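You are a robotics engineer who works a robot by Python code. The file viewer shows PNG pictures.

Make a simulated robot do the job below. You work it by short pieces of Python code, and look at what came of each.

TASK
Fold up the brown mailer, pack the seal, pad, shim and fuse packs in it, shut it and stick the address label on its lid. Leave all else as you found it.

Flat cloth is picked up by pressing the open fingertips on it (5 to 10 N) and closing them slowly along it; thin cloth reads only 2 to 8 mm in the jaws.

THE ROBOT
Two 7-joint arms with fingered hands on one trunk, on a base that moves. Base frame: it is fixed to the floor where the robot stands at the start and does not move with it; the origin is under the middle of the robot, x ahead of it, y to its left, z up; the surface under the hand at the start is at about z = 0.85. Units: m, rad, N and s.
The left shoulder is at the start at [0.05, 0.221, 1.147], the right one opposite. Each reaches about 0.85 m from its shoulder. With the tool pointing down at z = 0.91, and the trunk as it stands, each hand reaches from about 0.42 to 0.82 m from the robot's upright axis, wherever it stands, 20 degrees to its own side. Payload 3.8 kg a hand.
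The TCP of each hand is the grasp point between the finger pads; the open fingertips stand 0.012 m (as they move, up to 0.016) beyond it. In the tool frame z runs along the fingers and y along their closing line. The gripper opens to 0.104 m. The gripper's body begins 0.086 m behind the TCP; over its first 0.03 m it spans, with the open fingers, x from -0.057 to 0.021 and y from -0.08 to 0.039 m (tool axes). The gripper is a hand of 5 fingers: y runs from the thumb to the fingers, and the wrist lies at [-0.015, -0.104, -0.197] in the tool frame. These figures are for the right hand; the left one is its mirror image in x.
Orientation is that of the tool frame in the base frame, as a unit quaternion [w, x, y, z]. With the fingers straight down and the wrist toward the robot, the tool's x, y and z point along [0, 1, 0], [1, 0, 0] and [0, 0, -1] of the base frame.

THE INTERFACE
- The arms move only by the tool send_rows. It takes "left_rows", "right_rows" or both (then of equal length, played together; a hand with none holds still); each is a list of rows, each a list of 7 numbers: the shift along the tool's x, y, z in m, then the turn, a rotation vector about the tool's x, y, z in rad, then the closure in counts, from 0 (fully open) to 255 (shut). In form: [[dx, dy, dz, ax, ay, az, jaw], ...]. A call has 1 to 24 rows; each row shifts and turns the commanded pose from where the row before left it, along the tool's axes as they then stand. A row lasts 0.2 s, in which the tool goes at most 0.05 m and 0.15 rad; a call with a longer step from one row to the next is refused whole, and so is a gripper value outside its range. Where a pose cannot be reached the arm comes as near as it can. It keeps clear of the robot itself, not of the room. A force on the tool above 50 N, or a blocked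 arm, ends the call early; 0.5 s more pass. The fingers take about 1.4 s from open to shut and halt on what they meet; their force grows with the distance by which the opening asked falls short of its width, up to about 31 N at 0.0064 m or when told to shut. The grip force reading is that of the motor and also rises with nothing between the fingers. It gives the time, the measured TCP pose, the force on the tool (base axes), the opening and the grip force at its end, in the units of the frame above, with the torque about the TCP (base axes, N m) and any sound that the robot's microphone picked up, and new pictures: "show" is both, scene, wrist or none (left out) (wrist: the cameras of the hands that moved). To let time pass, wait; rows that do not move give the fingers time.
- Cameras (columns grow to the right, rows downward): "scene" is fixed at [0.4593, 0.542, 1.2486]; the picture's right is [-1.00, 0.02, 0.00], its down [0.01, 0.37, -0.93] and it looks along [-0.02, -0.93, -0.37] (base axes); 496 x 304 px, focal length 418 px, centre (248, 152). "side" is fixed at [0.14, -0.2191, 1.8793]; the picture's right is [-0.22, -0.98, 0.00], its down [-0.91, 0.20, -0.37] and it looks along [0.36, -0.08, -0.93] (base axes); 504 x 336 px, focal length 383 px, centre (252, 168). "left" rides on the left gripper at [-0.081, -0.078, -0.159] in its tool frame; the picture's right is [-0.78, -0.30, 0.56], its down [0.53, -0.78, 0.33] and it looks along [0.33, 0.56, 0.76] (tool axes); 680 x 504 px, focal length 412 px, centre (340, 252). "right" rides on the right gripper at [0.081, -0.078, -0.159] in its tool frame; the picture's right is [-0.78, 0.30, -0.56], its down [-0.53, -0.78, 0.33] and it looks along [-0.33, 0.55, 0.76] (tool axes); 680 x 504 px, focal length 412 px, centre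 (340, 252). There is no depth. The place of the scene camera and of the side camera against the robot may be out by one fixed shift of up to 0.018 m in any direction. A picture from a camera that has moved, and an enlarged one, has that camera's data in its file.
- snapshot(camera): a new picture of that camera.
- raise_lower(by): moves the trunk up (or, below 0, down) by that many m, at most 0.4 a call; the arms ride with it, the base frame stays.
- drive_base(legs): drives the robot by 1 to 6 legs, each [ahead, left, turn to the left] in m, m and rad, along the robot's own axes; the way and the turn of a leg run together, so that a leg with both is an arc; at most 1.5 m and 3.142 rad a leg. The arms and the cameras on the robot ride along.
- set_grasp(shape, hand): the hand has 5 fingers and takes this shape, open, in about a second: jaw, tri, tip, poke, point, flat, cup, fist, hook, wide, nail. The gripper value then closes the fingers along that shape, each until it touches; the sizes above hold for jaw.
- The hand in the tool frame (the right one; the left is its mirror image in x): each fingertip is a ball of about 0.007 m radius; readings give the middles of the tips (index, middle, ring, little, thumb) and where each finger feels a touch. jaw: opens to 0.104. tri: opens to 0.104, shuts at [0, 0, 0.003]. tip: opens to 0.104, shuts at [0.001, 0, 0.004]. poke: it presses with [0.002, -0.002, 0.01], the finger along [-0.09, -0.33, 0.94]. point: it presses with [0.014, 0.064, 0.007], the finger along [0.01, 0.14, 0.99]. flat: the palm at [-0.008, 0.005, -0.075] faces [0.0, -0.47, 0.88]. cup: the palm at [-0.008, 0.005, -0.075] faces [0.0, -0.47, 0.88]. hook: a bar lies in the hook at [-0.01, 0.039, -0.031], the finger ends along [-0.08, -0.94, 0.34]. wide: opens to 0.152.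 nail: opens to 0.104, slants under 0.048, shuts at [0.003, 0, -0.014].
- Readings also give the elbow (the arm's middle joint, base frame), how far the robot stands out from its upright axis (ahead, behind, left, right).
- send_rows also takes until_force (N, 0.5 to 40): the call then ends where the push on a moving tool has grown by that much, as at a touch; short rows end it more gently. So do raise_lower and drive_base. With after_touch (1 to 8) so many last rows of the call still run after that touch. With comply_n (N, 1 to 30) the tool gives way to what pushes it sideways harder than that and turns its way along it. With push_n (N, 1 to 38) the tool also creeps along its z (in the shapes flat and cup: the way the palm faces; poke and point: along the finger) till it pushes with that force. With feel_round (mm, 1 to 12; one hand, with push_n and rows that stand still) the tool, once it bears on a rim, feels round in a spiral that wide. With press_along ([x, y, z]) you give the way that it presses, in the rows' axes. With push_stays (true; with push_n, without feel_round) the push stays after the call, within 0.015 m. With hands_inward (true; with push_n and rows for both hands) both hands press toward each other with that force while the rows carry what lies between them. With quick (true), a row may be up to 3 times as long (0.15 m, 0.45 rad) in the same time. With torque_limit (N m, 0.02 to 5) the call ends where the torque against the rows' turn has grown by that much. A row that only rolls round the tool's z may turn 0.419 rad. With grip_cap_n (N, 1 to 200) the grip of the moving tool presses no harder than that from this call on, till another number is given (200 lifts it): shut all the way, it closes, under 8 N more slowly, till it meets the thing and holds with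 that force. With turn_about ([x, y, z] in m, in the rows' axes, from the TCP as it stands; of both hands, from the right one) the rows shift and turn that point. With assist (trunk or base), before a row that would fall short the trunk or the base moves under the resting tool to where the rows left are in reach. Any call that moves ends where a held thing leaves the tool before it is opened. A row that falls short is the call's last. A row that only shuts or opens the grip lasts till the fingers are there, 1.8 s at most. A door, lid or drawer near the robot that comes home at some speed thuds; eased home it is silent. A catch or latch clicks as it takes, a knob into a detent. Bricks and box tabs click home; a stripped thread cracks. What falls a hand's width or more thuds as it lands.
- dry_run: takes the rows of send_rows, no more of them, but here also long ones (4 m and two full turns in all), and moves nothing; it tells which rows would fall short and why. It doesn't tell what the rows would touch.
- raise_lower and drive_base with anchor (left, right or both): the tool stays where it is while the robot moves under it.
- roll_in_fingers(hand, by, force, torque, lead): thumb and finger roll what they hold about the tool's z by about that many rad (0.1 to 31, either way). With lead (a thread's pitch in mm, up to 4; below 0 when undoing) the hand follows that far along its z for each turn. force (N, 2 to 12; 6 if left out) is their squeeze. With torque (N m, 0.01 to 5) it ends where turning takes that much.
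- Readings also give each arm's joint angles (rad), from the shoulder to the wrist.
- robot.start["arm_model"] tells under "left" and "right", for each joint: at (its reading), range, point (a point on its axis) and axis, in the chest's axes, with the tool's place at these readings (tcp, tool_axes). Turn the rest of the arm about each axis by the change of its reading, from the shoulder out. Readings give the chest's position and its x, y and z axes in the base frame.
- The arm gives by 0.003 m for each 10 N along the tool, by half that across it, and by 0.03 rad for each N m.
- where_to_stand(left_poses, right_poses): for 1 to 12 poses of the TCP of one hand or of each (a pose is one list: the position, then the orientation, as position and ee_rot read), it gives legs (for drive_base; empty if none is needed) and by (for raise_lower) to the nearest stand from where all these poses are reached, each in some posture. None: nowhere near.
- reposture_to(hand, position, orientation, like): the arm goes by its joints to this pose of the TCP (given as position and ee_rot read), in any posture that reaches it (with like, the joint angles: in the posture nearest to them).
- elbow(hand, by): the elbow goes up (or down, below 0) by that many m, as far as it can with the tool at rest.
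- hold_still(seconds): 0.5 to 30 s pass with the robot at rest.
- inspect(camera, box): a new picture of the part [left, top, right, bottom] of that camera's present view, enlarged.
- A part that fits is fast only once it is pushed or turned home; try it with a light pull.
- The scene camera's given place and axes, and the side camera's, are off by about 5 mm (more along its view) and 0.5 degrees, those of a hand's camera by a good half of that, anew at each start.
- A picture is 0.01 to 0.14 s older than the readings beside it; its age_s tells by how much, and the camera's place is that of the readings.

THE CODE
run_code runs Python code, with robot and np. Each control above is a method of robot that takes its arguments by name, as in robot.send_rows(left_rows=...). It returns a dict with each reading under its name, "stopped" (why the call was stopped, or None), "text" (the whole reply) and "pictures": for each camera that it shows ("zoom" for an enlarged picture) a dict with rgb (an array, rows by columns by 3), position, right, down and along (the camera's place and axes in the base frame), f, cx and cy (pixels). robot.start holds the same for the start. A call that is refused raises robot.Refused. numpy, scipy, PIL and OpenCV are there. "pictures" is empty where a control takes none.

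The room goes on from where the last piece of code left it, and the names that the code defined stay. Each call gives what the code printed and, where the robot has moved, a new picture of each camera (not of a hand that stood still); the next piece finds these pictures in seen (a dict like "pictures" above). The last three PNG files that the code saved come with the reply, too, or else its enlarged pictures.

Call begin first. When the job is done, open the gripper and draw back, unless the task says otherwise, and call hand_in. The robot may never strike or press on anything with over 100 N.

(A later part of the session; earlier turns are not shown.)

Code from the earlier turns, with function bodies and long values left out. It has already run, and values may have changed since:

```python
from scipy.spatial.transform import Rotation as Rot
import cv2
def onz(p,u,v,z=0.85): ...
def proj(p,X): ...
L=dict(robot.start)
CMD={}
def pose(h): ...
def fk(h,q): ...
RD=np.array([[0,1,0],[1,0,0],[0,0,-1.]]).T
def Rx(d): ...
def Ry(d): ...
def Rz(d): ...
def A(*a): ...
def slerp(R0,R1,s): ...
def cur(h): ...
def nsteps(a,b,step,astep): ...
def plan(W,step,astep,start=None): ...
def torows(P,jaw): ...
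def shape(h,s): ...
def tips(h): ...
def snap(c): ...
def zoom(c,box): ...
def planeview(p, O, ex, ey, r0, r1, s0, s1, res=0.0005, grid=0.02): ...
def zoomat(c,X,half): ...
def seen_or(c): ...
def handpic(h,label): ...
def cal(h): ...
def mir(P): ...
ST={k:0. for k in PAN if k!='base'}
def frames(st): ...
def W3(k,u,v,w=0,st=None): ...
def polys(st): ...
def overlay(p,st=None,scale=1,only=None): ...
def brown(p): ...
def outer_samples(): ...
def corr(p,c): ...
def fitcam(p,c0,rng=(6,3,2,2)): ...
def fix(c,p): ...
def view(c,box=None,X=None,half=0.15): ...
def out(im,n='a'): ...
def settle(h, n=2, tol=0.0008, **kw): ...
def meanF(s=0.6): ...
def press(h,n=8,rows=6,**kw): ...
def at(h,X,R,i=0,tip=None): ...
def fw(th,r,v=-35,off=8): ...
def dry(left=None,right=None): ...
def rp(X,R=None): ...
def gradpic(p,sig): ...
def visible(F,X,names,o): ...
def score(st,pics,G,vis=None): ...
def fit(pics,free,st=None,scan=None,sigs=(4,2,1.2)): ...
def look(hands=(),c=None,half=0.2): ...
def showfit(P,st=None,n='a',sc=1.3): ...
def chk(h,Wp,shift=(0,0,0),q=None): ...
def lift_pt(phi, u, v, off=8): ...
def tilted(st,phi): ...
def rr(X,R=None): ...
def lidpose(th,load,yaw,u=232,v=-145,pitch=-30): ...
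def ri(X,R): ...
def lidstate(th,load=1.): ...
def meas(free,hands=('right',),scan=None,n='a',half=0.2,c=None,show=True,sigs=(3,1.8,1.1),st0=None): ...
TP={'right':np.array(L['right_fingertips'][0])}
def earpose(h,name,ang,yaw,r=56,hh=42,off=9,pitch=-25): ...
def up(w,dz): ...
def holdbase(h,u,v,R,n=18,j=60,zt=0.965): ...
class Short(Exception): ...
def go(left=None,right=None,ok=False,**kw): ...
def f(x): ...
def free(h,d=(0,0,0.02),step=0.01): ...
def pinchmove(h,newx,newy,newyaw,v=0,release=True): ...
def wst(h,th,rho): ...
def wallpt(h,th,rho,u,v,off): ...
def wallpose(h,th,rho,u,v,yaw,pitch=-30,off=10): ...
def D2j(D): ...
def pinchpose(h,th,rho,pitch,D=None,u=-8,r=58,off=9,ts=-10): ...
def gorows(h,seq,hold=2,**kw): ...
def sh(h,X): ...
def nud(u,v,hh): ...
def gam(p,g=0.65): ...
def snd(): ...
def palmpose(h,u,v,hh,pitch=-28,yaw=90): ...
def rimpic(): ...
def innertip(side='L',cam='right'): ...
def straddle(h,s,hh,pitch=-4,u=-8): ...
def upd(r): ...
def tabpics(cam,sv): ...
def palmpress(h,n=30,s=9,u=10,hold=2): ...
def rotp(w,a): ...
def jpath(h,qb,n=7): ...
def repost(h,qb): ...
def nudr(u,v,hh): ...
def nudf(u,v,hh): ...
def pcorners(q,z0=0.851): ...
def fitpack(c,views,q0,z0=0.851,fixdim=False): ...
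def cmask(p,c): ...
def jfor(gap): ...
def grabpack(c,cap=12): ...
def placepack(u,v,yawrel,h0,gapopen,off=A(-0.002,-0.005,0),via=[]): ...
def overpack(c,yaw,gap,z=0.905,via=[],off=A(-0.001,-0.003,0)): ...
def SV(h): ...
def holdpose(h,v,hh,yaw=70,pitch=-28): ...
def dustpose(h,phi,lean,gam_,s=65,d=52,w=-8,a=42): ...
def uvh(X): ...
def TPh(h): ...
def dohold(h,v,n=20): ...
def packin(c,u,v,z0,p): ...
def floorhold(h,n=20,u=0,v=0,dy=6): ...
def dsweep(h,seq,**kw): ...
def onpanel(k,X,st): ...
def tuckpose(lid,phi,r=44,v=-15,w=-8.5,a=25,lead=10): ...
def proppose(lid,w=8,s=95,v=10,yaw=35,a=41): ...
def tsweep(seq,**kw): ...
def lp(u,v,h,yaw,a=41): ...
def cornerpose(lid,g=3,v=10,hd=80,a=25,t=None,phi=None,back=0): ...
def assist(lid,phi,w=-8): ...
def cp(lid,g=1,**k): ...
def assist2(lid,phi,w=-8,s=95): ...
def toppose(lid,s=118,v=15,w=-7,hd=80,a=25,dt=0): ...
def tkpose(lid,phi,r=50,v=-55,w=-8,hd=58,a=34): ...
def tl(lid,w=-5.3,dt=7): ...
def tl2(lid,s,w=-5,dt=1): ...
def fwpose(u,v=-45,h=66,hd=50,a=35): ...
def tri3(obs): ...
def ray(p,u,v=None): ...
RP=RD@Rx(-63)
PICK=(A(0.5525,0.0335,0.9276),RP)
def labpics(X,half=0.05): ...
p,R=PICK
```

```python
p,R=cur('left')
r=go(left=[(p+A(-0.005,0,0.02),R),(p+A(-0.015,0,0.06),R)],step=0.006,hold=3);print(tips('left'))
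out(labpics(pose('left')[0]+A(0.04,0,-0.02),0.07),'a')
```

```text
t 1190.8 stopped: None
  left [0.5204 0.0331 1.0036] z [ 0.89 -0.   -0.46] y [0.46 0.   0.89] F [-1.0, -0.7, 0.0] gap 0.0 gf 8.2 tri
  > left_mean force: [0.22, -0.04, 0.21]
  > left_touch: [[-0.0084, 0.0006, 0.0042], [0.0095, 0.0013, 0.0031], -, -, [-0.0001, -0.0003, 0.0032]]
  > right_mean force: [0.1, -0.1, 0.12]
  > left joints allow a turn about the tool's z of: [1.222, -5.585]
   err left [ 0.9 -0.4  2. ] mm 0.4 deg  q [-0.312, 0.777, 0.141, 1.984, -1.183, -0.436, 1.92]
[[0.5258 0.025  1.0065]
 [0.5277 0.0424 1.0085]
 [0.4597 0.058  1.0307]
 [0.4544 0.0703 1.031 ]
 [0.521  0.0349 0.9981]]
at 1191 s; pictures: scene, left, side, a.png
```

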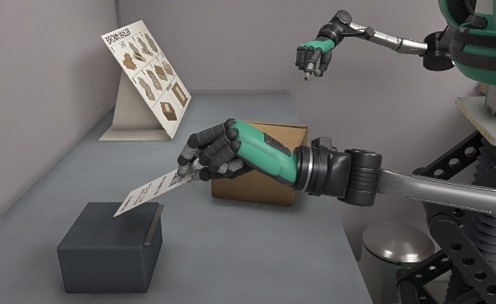

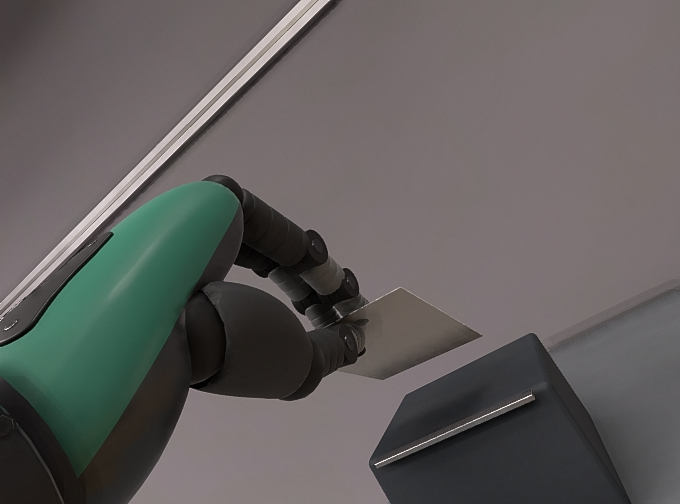

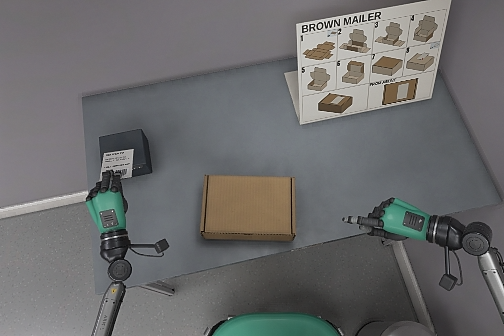

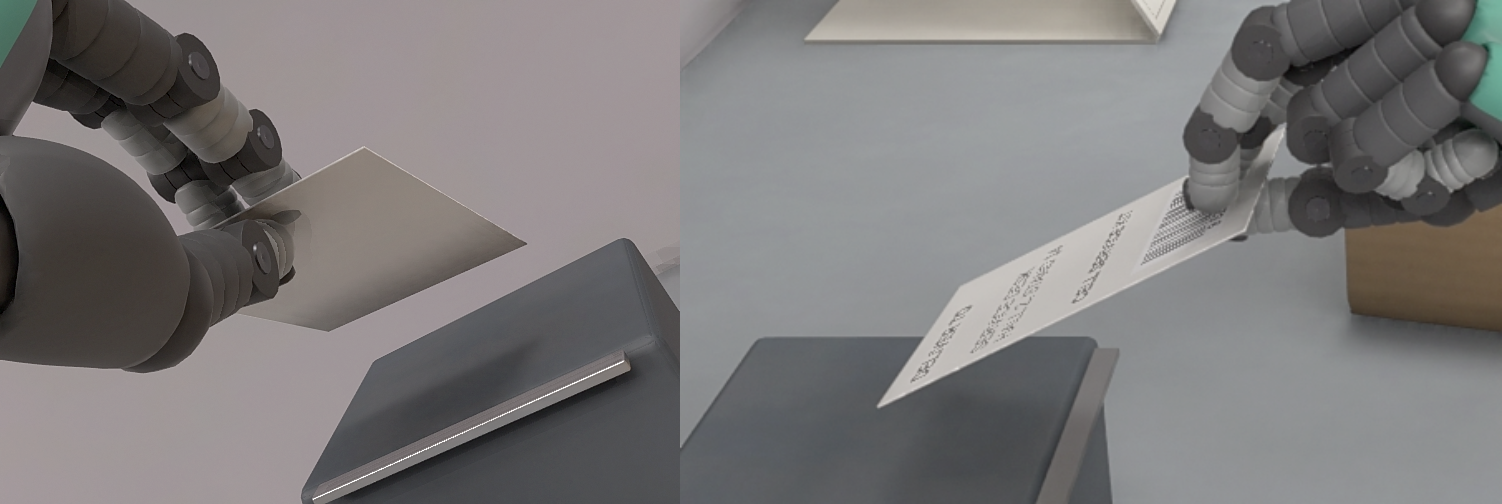

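```python
go(right=at('right',W3('base',20,-170,150),Rz(ST['yaw']+78)@RD@Rx(-15),tip=TP['right']),hold=1)
st=meas(['x','y','yaw'],hands=('right',),st0={**ST,'back':89,'lid':92},show=True,n='b')
for k in ['x','y','yaw']: ST[k]=st[k]
RY=Rz(ST['yaw'])
go(left=[(A(0.47,-0.02,1.03),RP),(A(0.40,-0.15,1.03),RY@RP),(W3('base',-35,-20,162),RY@RP)],step=0.02,astep=0.06,hold=2);settle('left')
XL=W3('base',0,-20,110)
VV=[view('side',X=XL,half=0.10),view('scene',X=XL,half=0.08),view('left',X=XL,half=0.09),view('right',X=XL,half=0.09)]
out(np.vstack([np.hstack([cv2.resize(np.asarray(gam(p,0.8)).astype(np.uint8),(int(p['rgb'].shape[1]*1.5),int(p['rgb'].shape[0]*1.5)))[:456,:744] for p in VV[:2]]),np.pad(np.hstack([gam(p,0.7) for p in VV[2:]]),((0,0),(0,128),(0,0)))]),'a')
```

```text
t 1192.3 stopped: None
  right [ 0.368  -0.4956  0.9853] z [ 0.11  0.23 -0.97] y [0.43 0.87 0.26] F [0.1, -1.0, -0.5] gap 0.096 gf 0.0 point
  > left_touch: [[-0.0077, -0.0001, 0.0035], [0.0092, 0.0005, 0.0026], -, -, [-0.0002, -0.0002, 0.0031]]
  > right joints allow a turn about the tool's z of: [3.316, -2.443]
   err right [ 1.   3.8 -0.8] mm 0.1 deg  q [0.679, 0.709, -0.454, 1.716, 1.566, -1.311, -0.812]
fit 313.0 {'x': 0.4037, 'y': -0.2719, 'yaw': -13.9}
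t 1196.8 stopped: None
  left [ 0.3623 -0.281   1.0148] z [ 0.86 -0.21 -0.46] y [ 0.44 -0.11  0.89] F [-0.2, 0.6, -0.2] gap 0.0 gf 7.9 tri
  > left_mean force: [-0.16, 0.1, 0.11]
  > left_touch: [[-0.0072, 0.0003, 0.0047], [0.0093, 0.001, 0.0038], -, -, [0.0001, 0.0007, 0.0027]]
  > right_mean force: [0.06, -0.01, 0.25]
  > left joints allow a turn about the tool's z of: [5.585, -0.698]
   err left [-2.6  1.9  0.8] mm 0.2 deg  q [-0.176, 0.424, -0.637, 2.318, -1.335, -0.742, 1.34]
at 1198 s; pictures: scene, right, left, side, b.png, a.png
```

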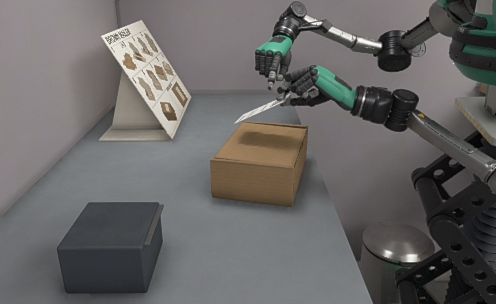

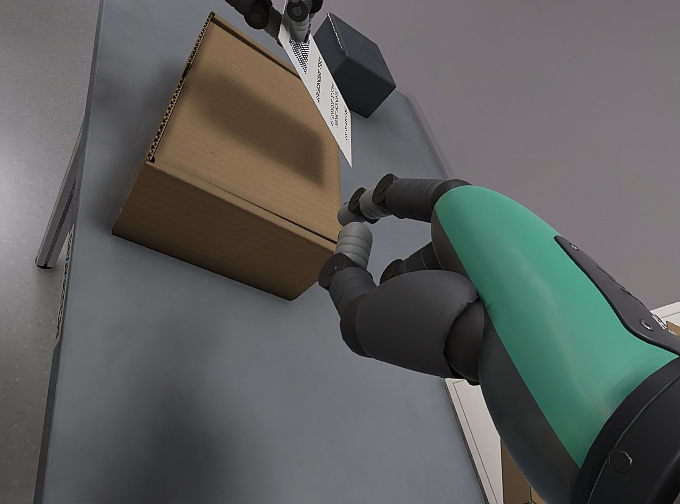

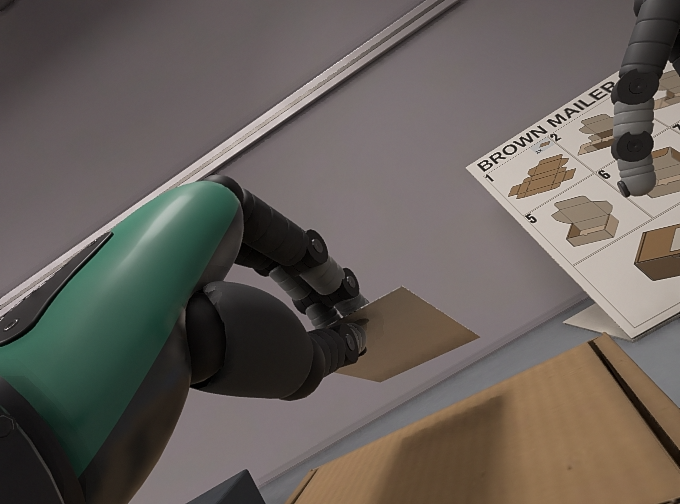

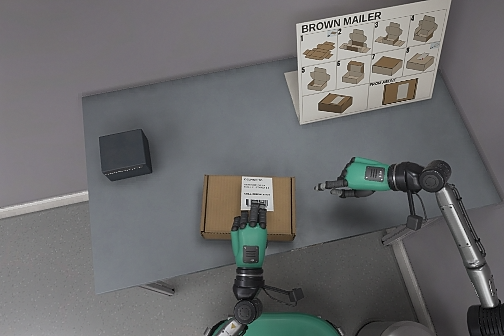

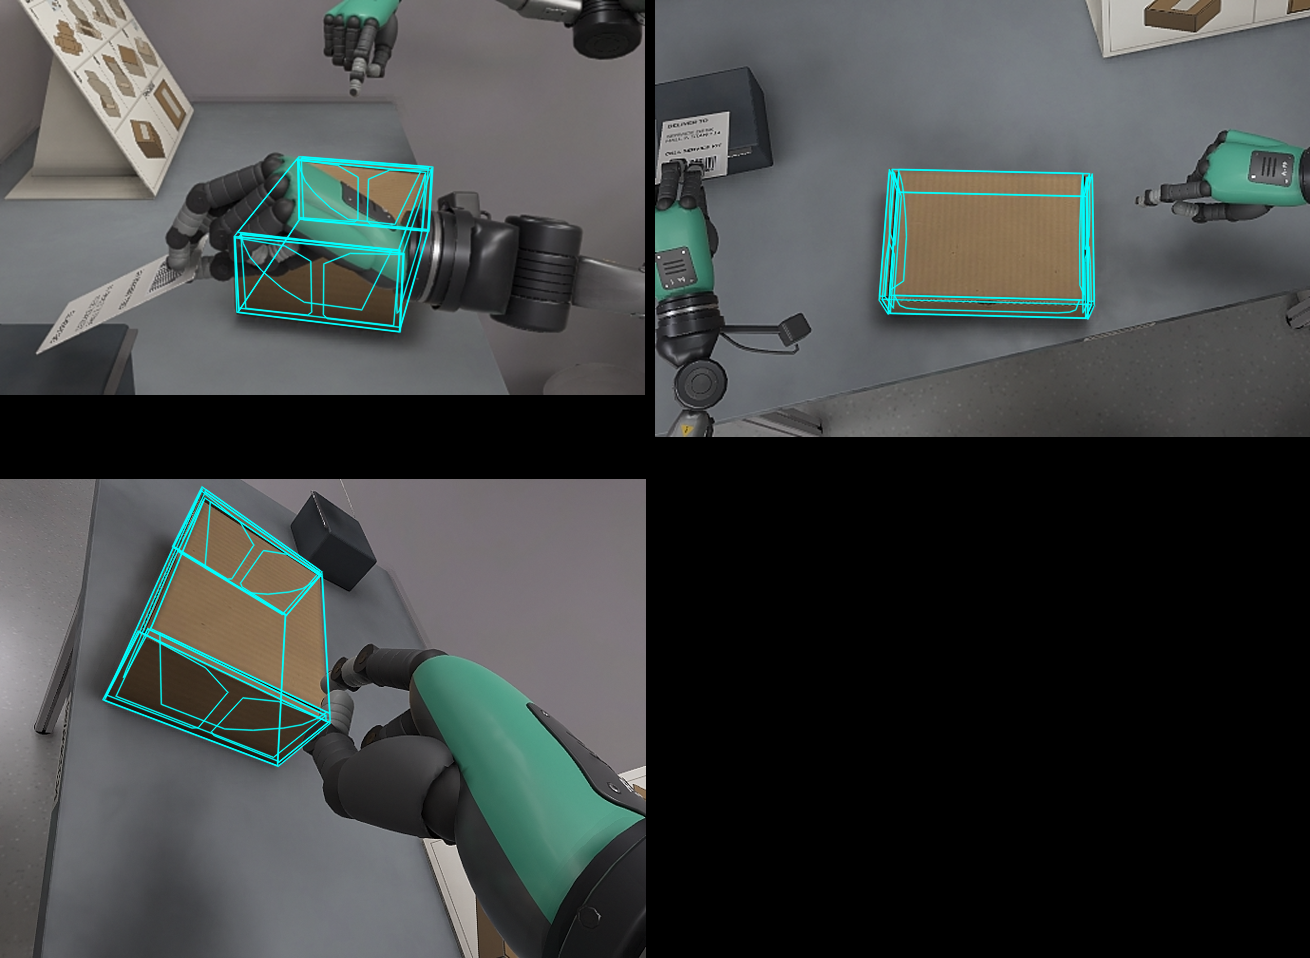

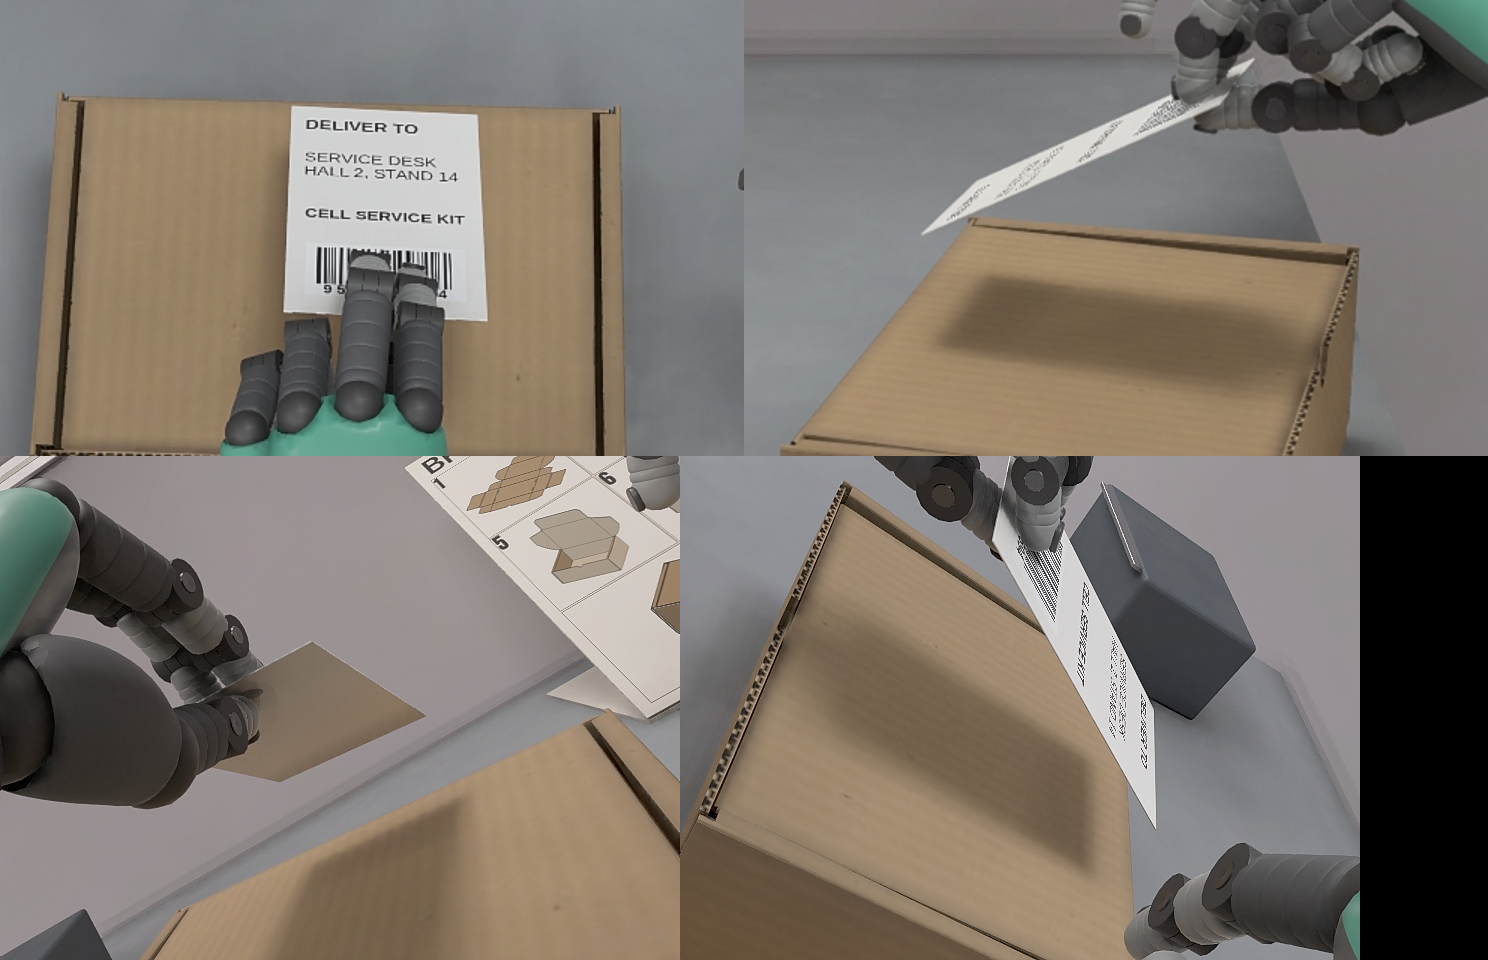

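```python
s_=lambda x,y:(x/1.5,y/1.5)
OB={'fl':[(VV[0],s_(291,106)),(VV[1],s_(177,235)),(VV[2],(280,326)),(VV[3],(474,252))],
'fr':[(VV[0],s_(478,114)),(VV[1],s_(232,179)),(VV[2],(426,260)),(VV[3],(476,373))],
'nr':[(VV[0],s_(487,321)),(VV[1],s_(510,58)),(VV[2],(313,186)),(VV[3],(313,84))],
'BL':[(VV[0],s_(59,93)),(VV[1],s_(37,447))],'BR':[(VV[0],s_(620,107)),(VV[1],s_(225,217))]}
LQ={}
for k,o in OB.items():
    X,e=tri3(o);LQ[k]=X;print(k,uvh(X)[0],e,uvh(tri3(o[:2])[0])[0])
print('TCP',uvh(pose('left')[0]))
print('nl',uvh(onz(VV[0],284/1.5,312/1.5,LQ['nr'][2])))
```

```text
fl [ 60.   19.6 116.2] [1.5, 0.9, 2.4, 1.6] [ 61.   18.2 115. ]
fr [ 59.7 -56.1 112.6] [1.9, 0.7, 2.6, 1.9] [ 60.7 -58.  111.7]
nr [-41.  -58.2 164.3] [1.8, 0.5, 3.2, 2.1] [-40.6 -60.  163.5]
BL [ 79.  119.   76.7] [0.2, 0.2] [ 79.  119.   76.7]
BR [  79.  -119.4   75.6] [0.6, 0.6] [  79.  -119.4   75.6]
TCP [[-35.1 -20.5 162.1]]
nl [[-39.4  15.5 164.3]]
at 1198 s; pictures: none, as the robot has not moved
```

```python
def nrm(v): v=np.array(v,float);return v/np.linalg.norm(v)
Fm=W3('base',60.5,-19.2,113.8)
e_=RY@nrm([0.3,76,3.4]);d_=RY@nrm([100.8,2.1,-51.7])
tau0=np.degrees(np.arcsin(-d_[2]))
Q=Rot.align_vectors([RY@A(0,1,0),RY@A(np.cos(np.radians(tau0)),0,-np.sin(np.radians(tau0)))],[e_,d_])[0].as_matrix()
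p0,R0=pose('left');Rl=Q@R0;rel=Q@(p0-Fm)
print(tau0,np.degrees(Rot.from_matrix(RY.T@Q@RY).as_rotvec()),RY.T@rel*1000)
def labpose(hf,tau,u=57,v=-20):
    return (W3('base',u,v,hf)+RY@Ry(tau-tau0)@RY.T@rel,Rl)
print(uvh(labpose(78.5,tau0)[0]),uvh(labpose(78.5,14)[0]))
CMD['left']=pose('left')
go(left=[labpose(110,tau0),labpose(86,tau0)],step=0.008,hold=2,quiet=True);settle('left',tol=0.0006)
XL=W3('base',30,-20,85)
VV=[view('side',X=XL,half=0.10),view('scene',X=XL,half=0.06),view('left',X=XL,half=0.07),view('right',X=XL,half=0.07)]
def four(VV,n='a'): out(np.vstack([np.hstack([cv2.resize(np.asarray(gam(p,0.8)).astype(np.uint8),(int(p['rgb'].shape[1]*1.5),int(p['rgb'].shape[0]*1.5)))[:456,:744] for p in VV[:2]]),np.pad(np.hstack([gam(p,0.7) for p in VV[2:]]),((0,0),(0,128),(0,0)))]),n)
def mark(p,pts):
    im=np.ascontiguousarray(np.asarray(p['rgb']).astype(np.uint8)).copy()
    for X in pts:
        u_=proj(p,X);cv2.circle(im,(int(round(u_[0])),int(round(u_[1]))),2,(0,255,255),-1)
    return {**p,'rgb':im}
four([mark(p,[W3('base',57,18,86),W3('base',57,-58,86)]) for p in VV])
```

```text
27.148095840707832 [-2.5829 -0.0281  0.1838] [-95.5987   0.5259  48.2716]
[[-38.6 -19.5 126.8]] [[-47.1 -19.5 103.8]]
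at 1200 s; pictures: scene, left, side, a.png
```

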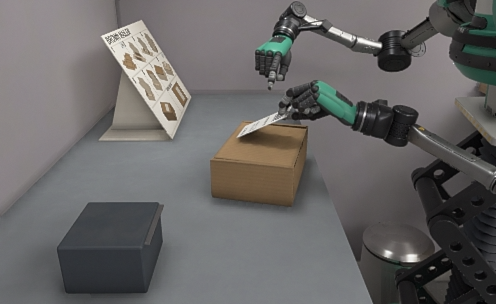

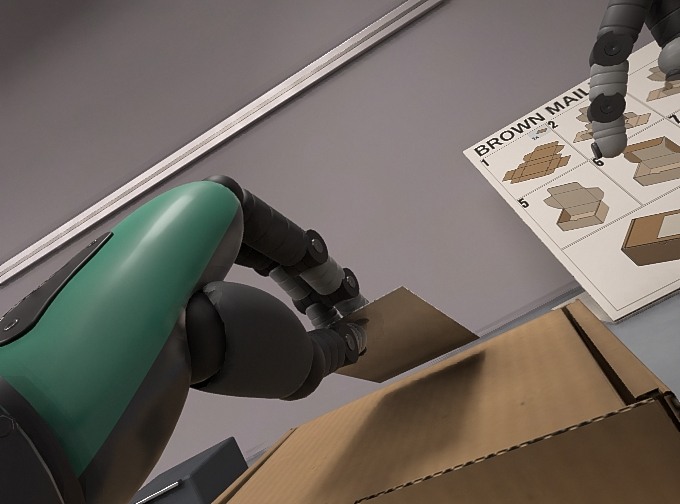

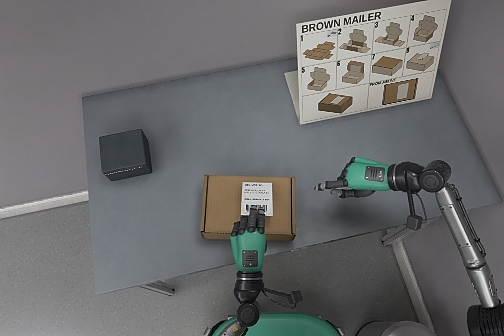

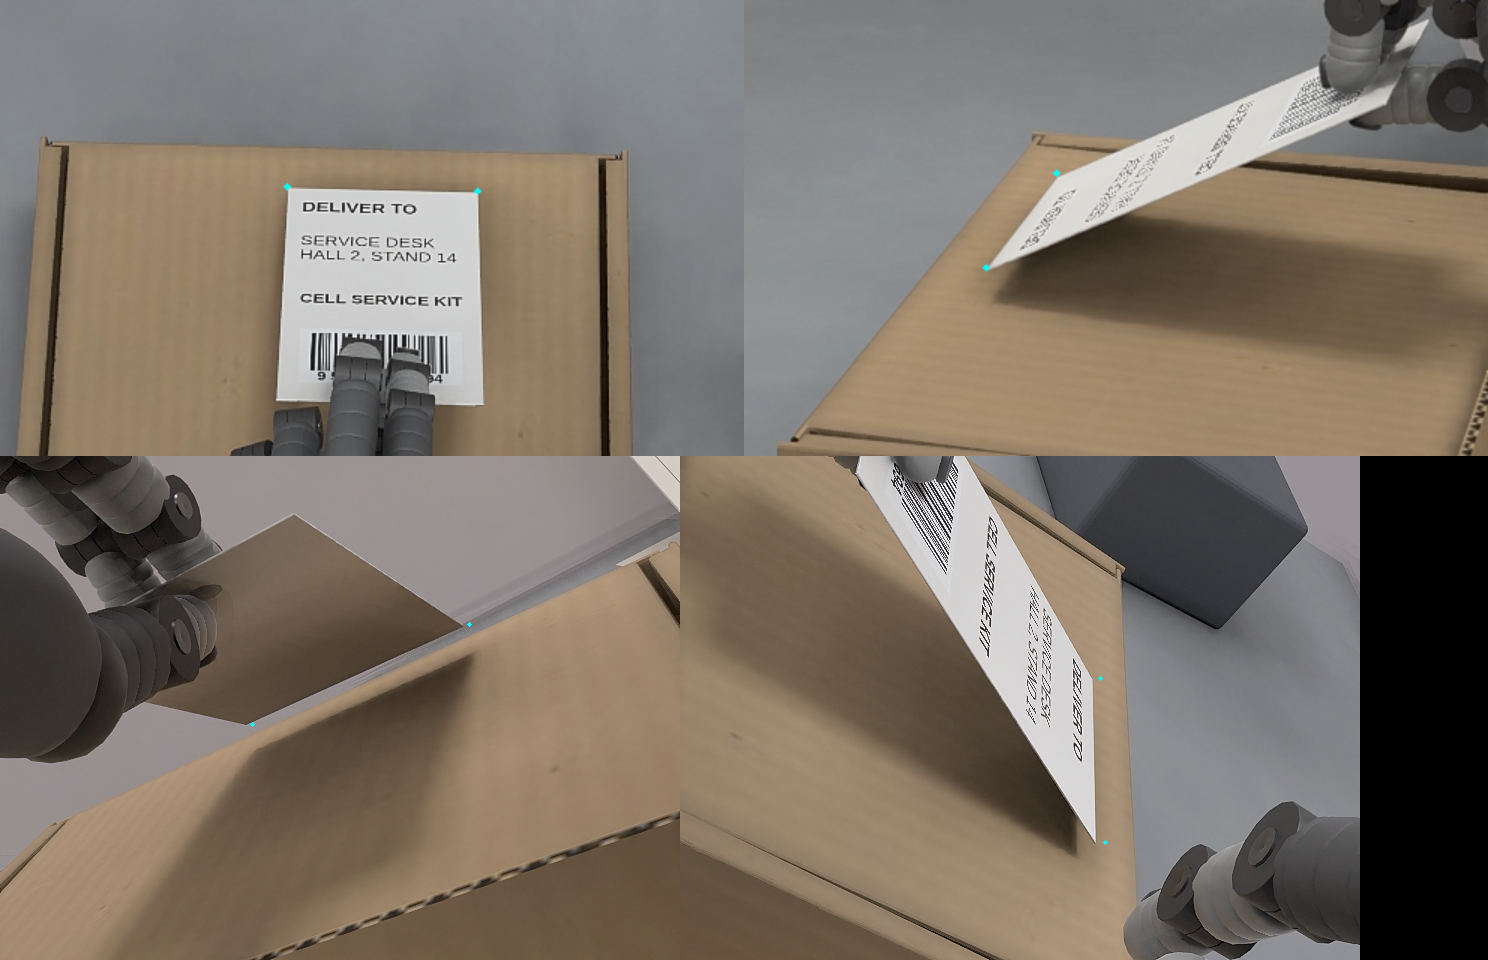

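```python
go(left=[labpose(78.3,tau0,u=57.5),labpose(78.3,23,u=57.5),labpose(78.3,19,u=57.5),labpose(78.3,15,u=57.5)],step=0.003,hold=2);settle('left',tol=0.001)
print(uvh(tips('left')))
XL=W3('base',0,-20,85)
VV=[view('side',X=XL,half=0.10),view('scene',X=XL,half=0.06),view('left',X=XL,half=0.07),view('right',X=XL,half=0.08)]
four([mark(p,[W3('base',57,18,78.5),W3('base',57,-58,78.5)]) for p in VV])
```

```text
t 1202.8 stopped: None
  left [ 0.3541 -0.2802  0.9573] z [ 0.86 -0.23 -0.45] y [ 0.45 -0.06  0.89] F [-0.6, 0.2, 1.1] gap 0.0 gf 7.9 tri
  > left_mean force: [-0.31, -0.26, -0.07]
  > left_touch: [[-0.0081, -0.0004, 0.0055], [0.0101, 0.0007, 0.0036], -, -, [0.0003, -0.0005, 0.002]]
  > right_mean force: [-0.36, 0.37, -0.12]
  > left joints allow a turn about the tool's z of: [5.236, -0.873]
   err left [-0.1 -0.5 -0.1] mm 0.4 deg  q [-0.213, 0.442, -0.674, 2.164, -1.587, -0.771, 1.672]
[[ -40.7  -27.9  108.6]
 [ -40.7  -12.   108.8]
 [-107.2    5.8  130.7]
 [-112.5   18.   130.4]
 [ -46.2  -19.9   98.8]]
at 1203 s; pictures: scene, left, side, a.png
```

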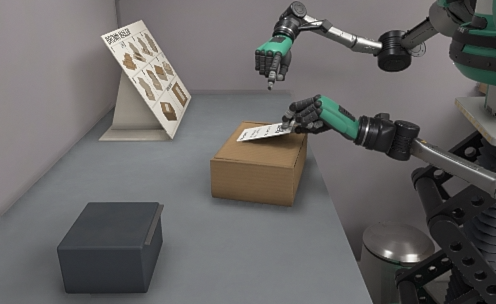

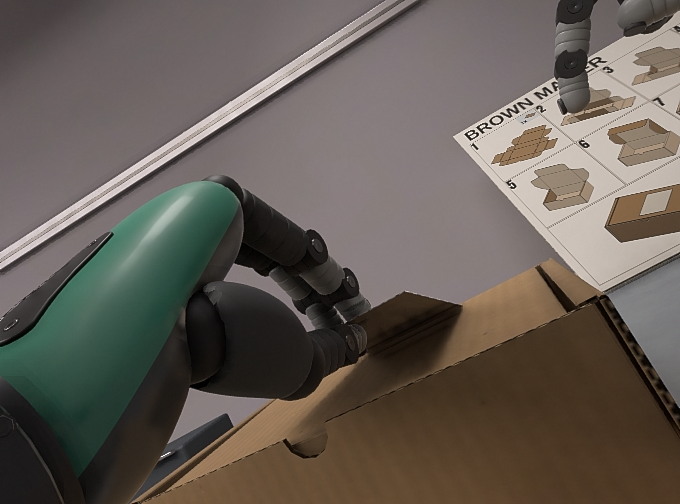

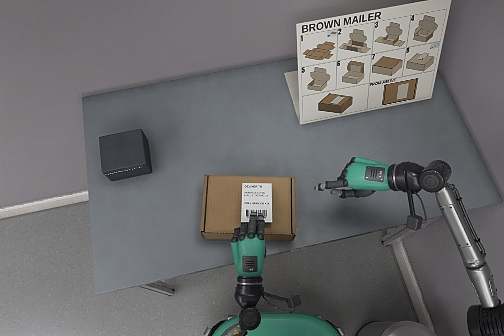

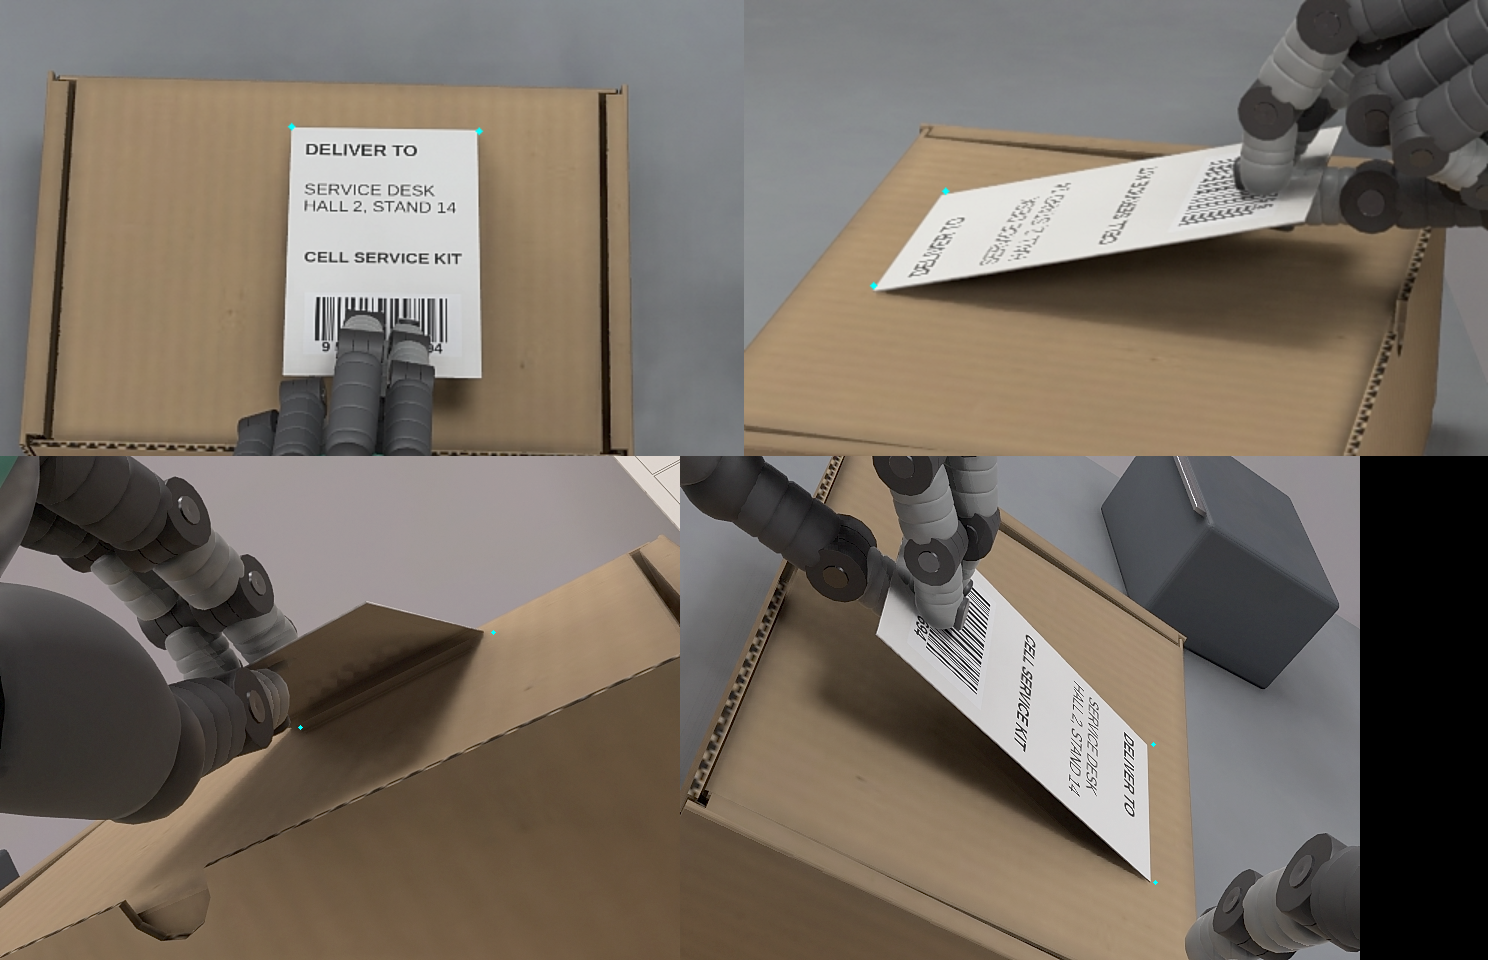

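```python
go(left=labpose(78.3,12.5,u=57.5),step=0.002,hold=1,quiet=True)
def rtip(u,v,h,hd=78,a=12): return at('right',W3('base',u,v,h),Rz(ST['yaw']+hd)@RD@Rx(-a),tip=TP['right'])
go(right=[rtip(43,-60,125),rtip(43,-20,110),rtip(43,-20,98)],step=0.015,hold=1,quiet=True);settle('right')
print(uvh(tips('right')))
for h in (94,92,90.5,89,88,87,86):
    go(right=rtip(43,-20,h),step=0.002,hold=2,quiet=True)
    tch='right_touch' in L['text'];print(h,uvh(tips('right')[0]),L['right_mean force'],tch)
    if L['right_mean force'][2]>1.0: break
XL=W3('base',0,-20,85)
VV=[view('side',X=XL,half=0.10),view('scene',X=XL,half=0.06),view('left',X=XL,half=0.07),view('right',X=XL,half=0.08)]
four([mark(p,[W3('base',57,18,78.5),W3('base',57,-58,78.5)]) for p in VV])
```

```text
[[  44.4  -20.2   97.3]
 [  52.1 -103.   139.1]
 [  65.9 -108.6  145. ]
 [  76.8 -112.8  148. ]
 [  33.   -54.8  116.1]]
94 [[ 44.8 -19.8  93.1]] [-0.16, -0.41, 0.06] False
92 [[ 44.6 -19.7  90.2]] [-0.12, -0.14, -0.49] False
90.5 [[ 44.9 -21.3  89.5]] [0.16, -0.11, 0.24] False
89 [[ 45.3 -21.   88.6]] [-0.09, 0.06, 0.27] False
88 [[ 43.8 -19.5  88.5]] [0.15, 0.01, 0.55] True
87 [[ 46.8 -19.2  87.9]] [-0.35, -0.38, 1.75] True
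at 1212 s; pictures: scene, right, left, side, a.png
```

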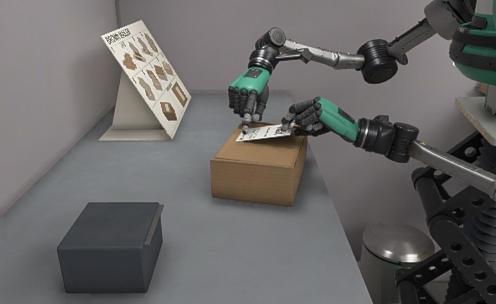

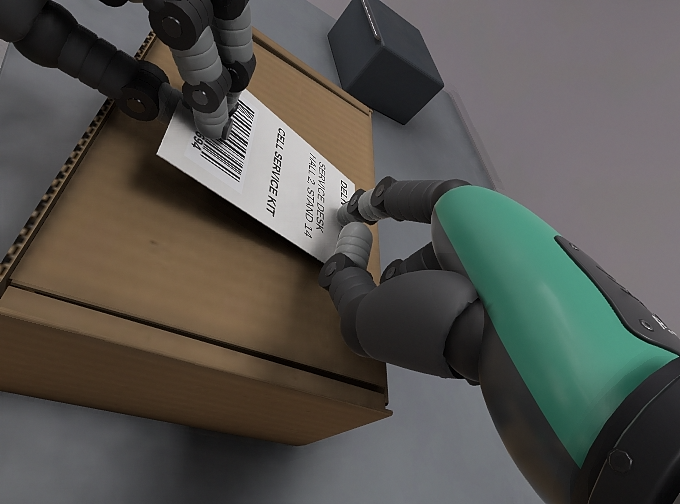

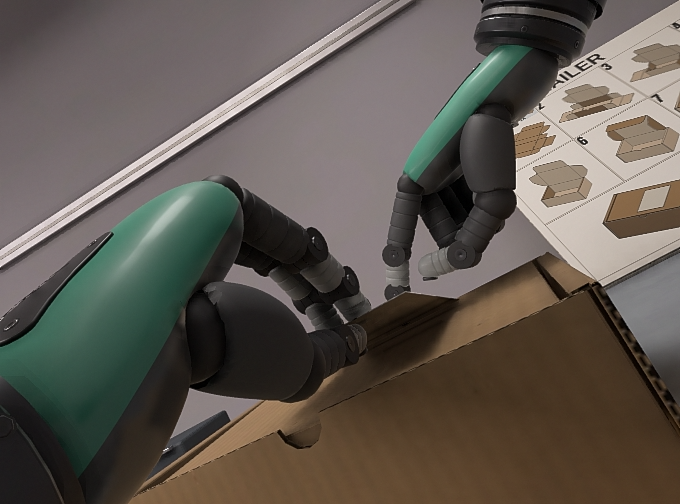

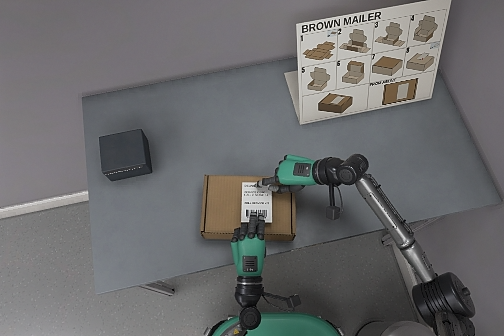

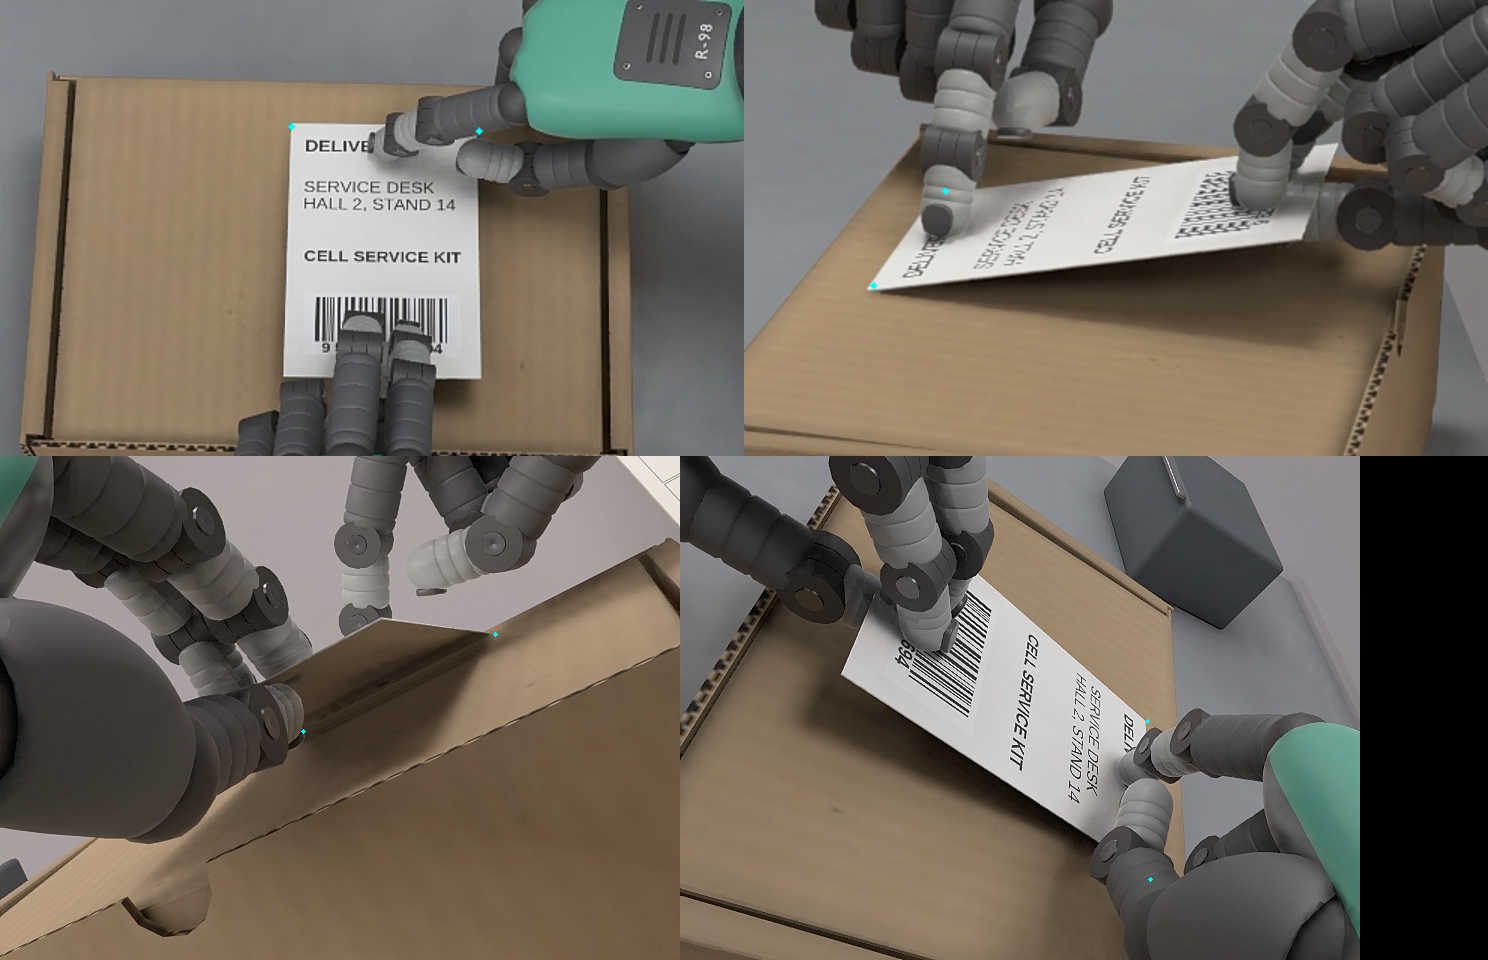

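```python
press('right',2,rows=4)
p,R=cur('left')
go(left=(p+A(0,0,0.001),R),jl=232,hold=3,ok=True);print(uvh(tips('left')))
CMD['left']=(p+A(0,0,0.001),R)
r=go(left=(p+RY@A(-0.028,0,0.001),R),step=0.003,hold=2,ok=True);print(uvh(tips('left')),uvh(tips('right')[0]))
VV=[view('side',X=XL,half=0.10),view('scene',X=XL,half=0.06),view('left',X=XL,half=0.07),view('right',X=XL,half=0.08)]
TG=[W3('base',57,18,78.5),W3('base',57,-58,78.5),W3('base',-57,18,76.5),W3('base',-57,-58,76.5)]
four([mark(p,TG) for p in VV])
```

```text
t 1213.3 stopped: None
  right [ 0.4306 -0.3633  0.9261] z [ 0.08  0.19 -0.98] y [0.42 0.88 0.2 ] F [0.0, 0.2, 2.0] gap 0.096 gf 0.1 point
  > left_mean force: [0.13, 0.16, -0.34]
  > left_touch: [[-0.0081, 0.0009, 0.0056], [0.0095, 0.0009, 0.0035], -, -, [0.0006, -0.0002, 0.0012]]
  > right_mean force: [-0.14, 0.08, 2.1]
  > right_still pressing with: 2
  > right_touch: [[0.0147, 0.062, 0.0055], -, -, -, -]
  > right joints allow a turn about the tool's z of: [2.443, -1.396]
t 1214.3 stopped: None
  left [ 0.3543 -0.2805  0.9541] z [ 0.86 -0.23 -0.45] y [ 0.45 -0.07  0.89] F [0.1, -1.1, -0.1] gap 0.0064 gf 0.0 tri
  > left_mean force: [-0.12, 0.5, 0.01]
  > right_mean force: [-0.16, 0.13, 1.57]
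  > right_still pressing with: 2
  > right_touch: [[0.0154, 0.0606, 0.0047], -, -, -, -]
  > left joints allow a turn about the tool's z of: [5.236, -0.873]
   err left [ 1.1 -1.1  0.3] mm 0.3 deg  q [-0.213, 0.442, -0.677, 2.154, -1.597, -0.775, 1.686]
[[ -39.   -29.2  109.3]
 [ -38.4  -12.5  109.2]
 [-106.9    5.7  127.6]
 [-112.2   17.9  127.3]
 [ -48.6  -20.3   91.8]]
t 1217.2 stopped: None
  left [ 0.3267 -0.2742  0.9528] z [ 0.86 -0.23 -0.45] y [ 0.45 -0.07  0.89] F [-0.2, -0.5, -0.1] gap 0.0084 gf 0.0 tri
  > left_mean force: [0.23, 0.25, 0.01]
  > right_mean force: [0.22, -0.28, 1.02]
  > right_still pressing with: 2
  > right_touch: [[0.0131, 0.0615, 0.0053], -, -, -, -]
  > left joints allow a turn about the tool's z of: [5.236, -0.698]
   err left [ 0.7 -1.5 -1. ] mm 0.3 deg  q [-0.284, 0.485, -0.702, 2.208, -1.656, -0.817, 1.716]
[[ -65.3  -29.3  109.8]
 [ -64.7  -12.3  109.8]
 [-127.2    5.4  118.5]
 [-133.6   15.5  119.3]
 [ -77.3  -21.6   88.5]] [[ 46.8 -18.3  85.1]]
at 1217 s; pictures: scene, right, left, side, a.png
```

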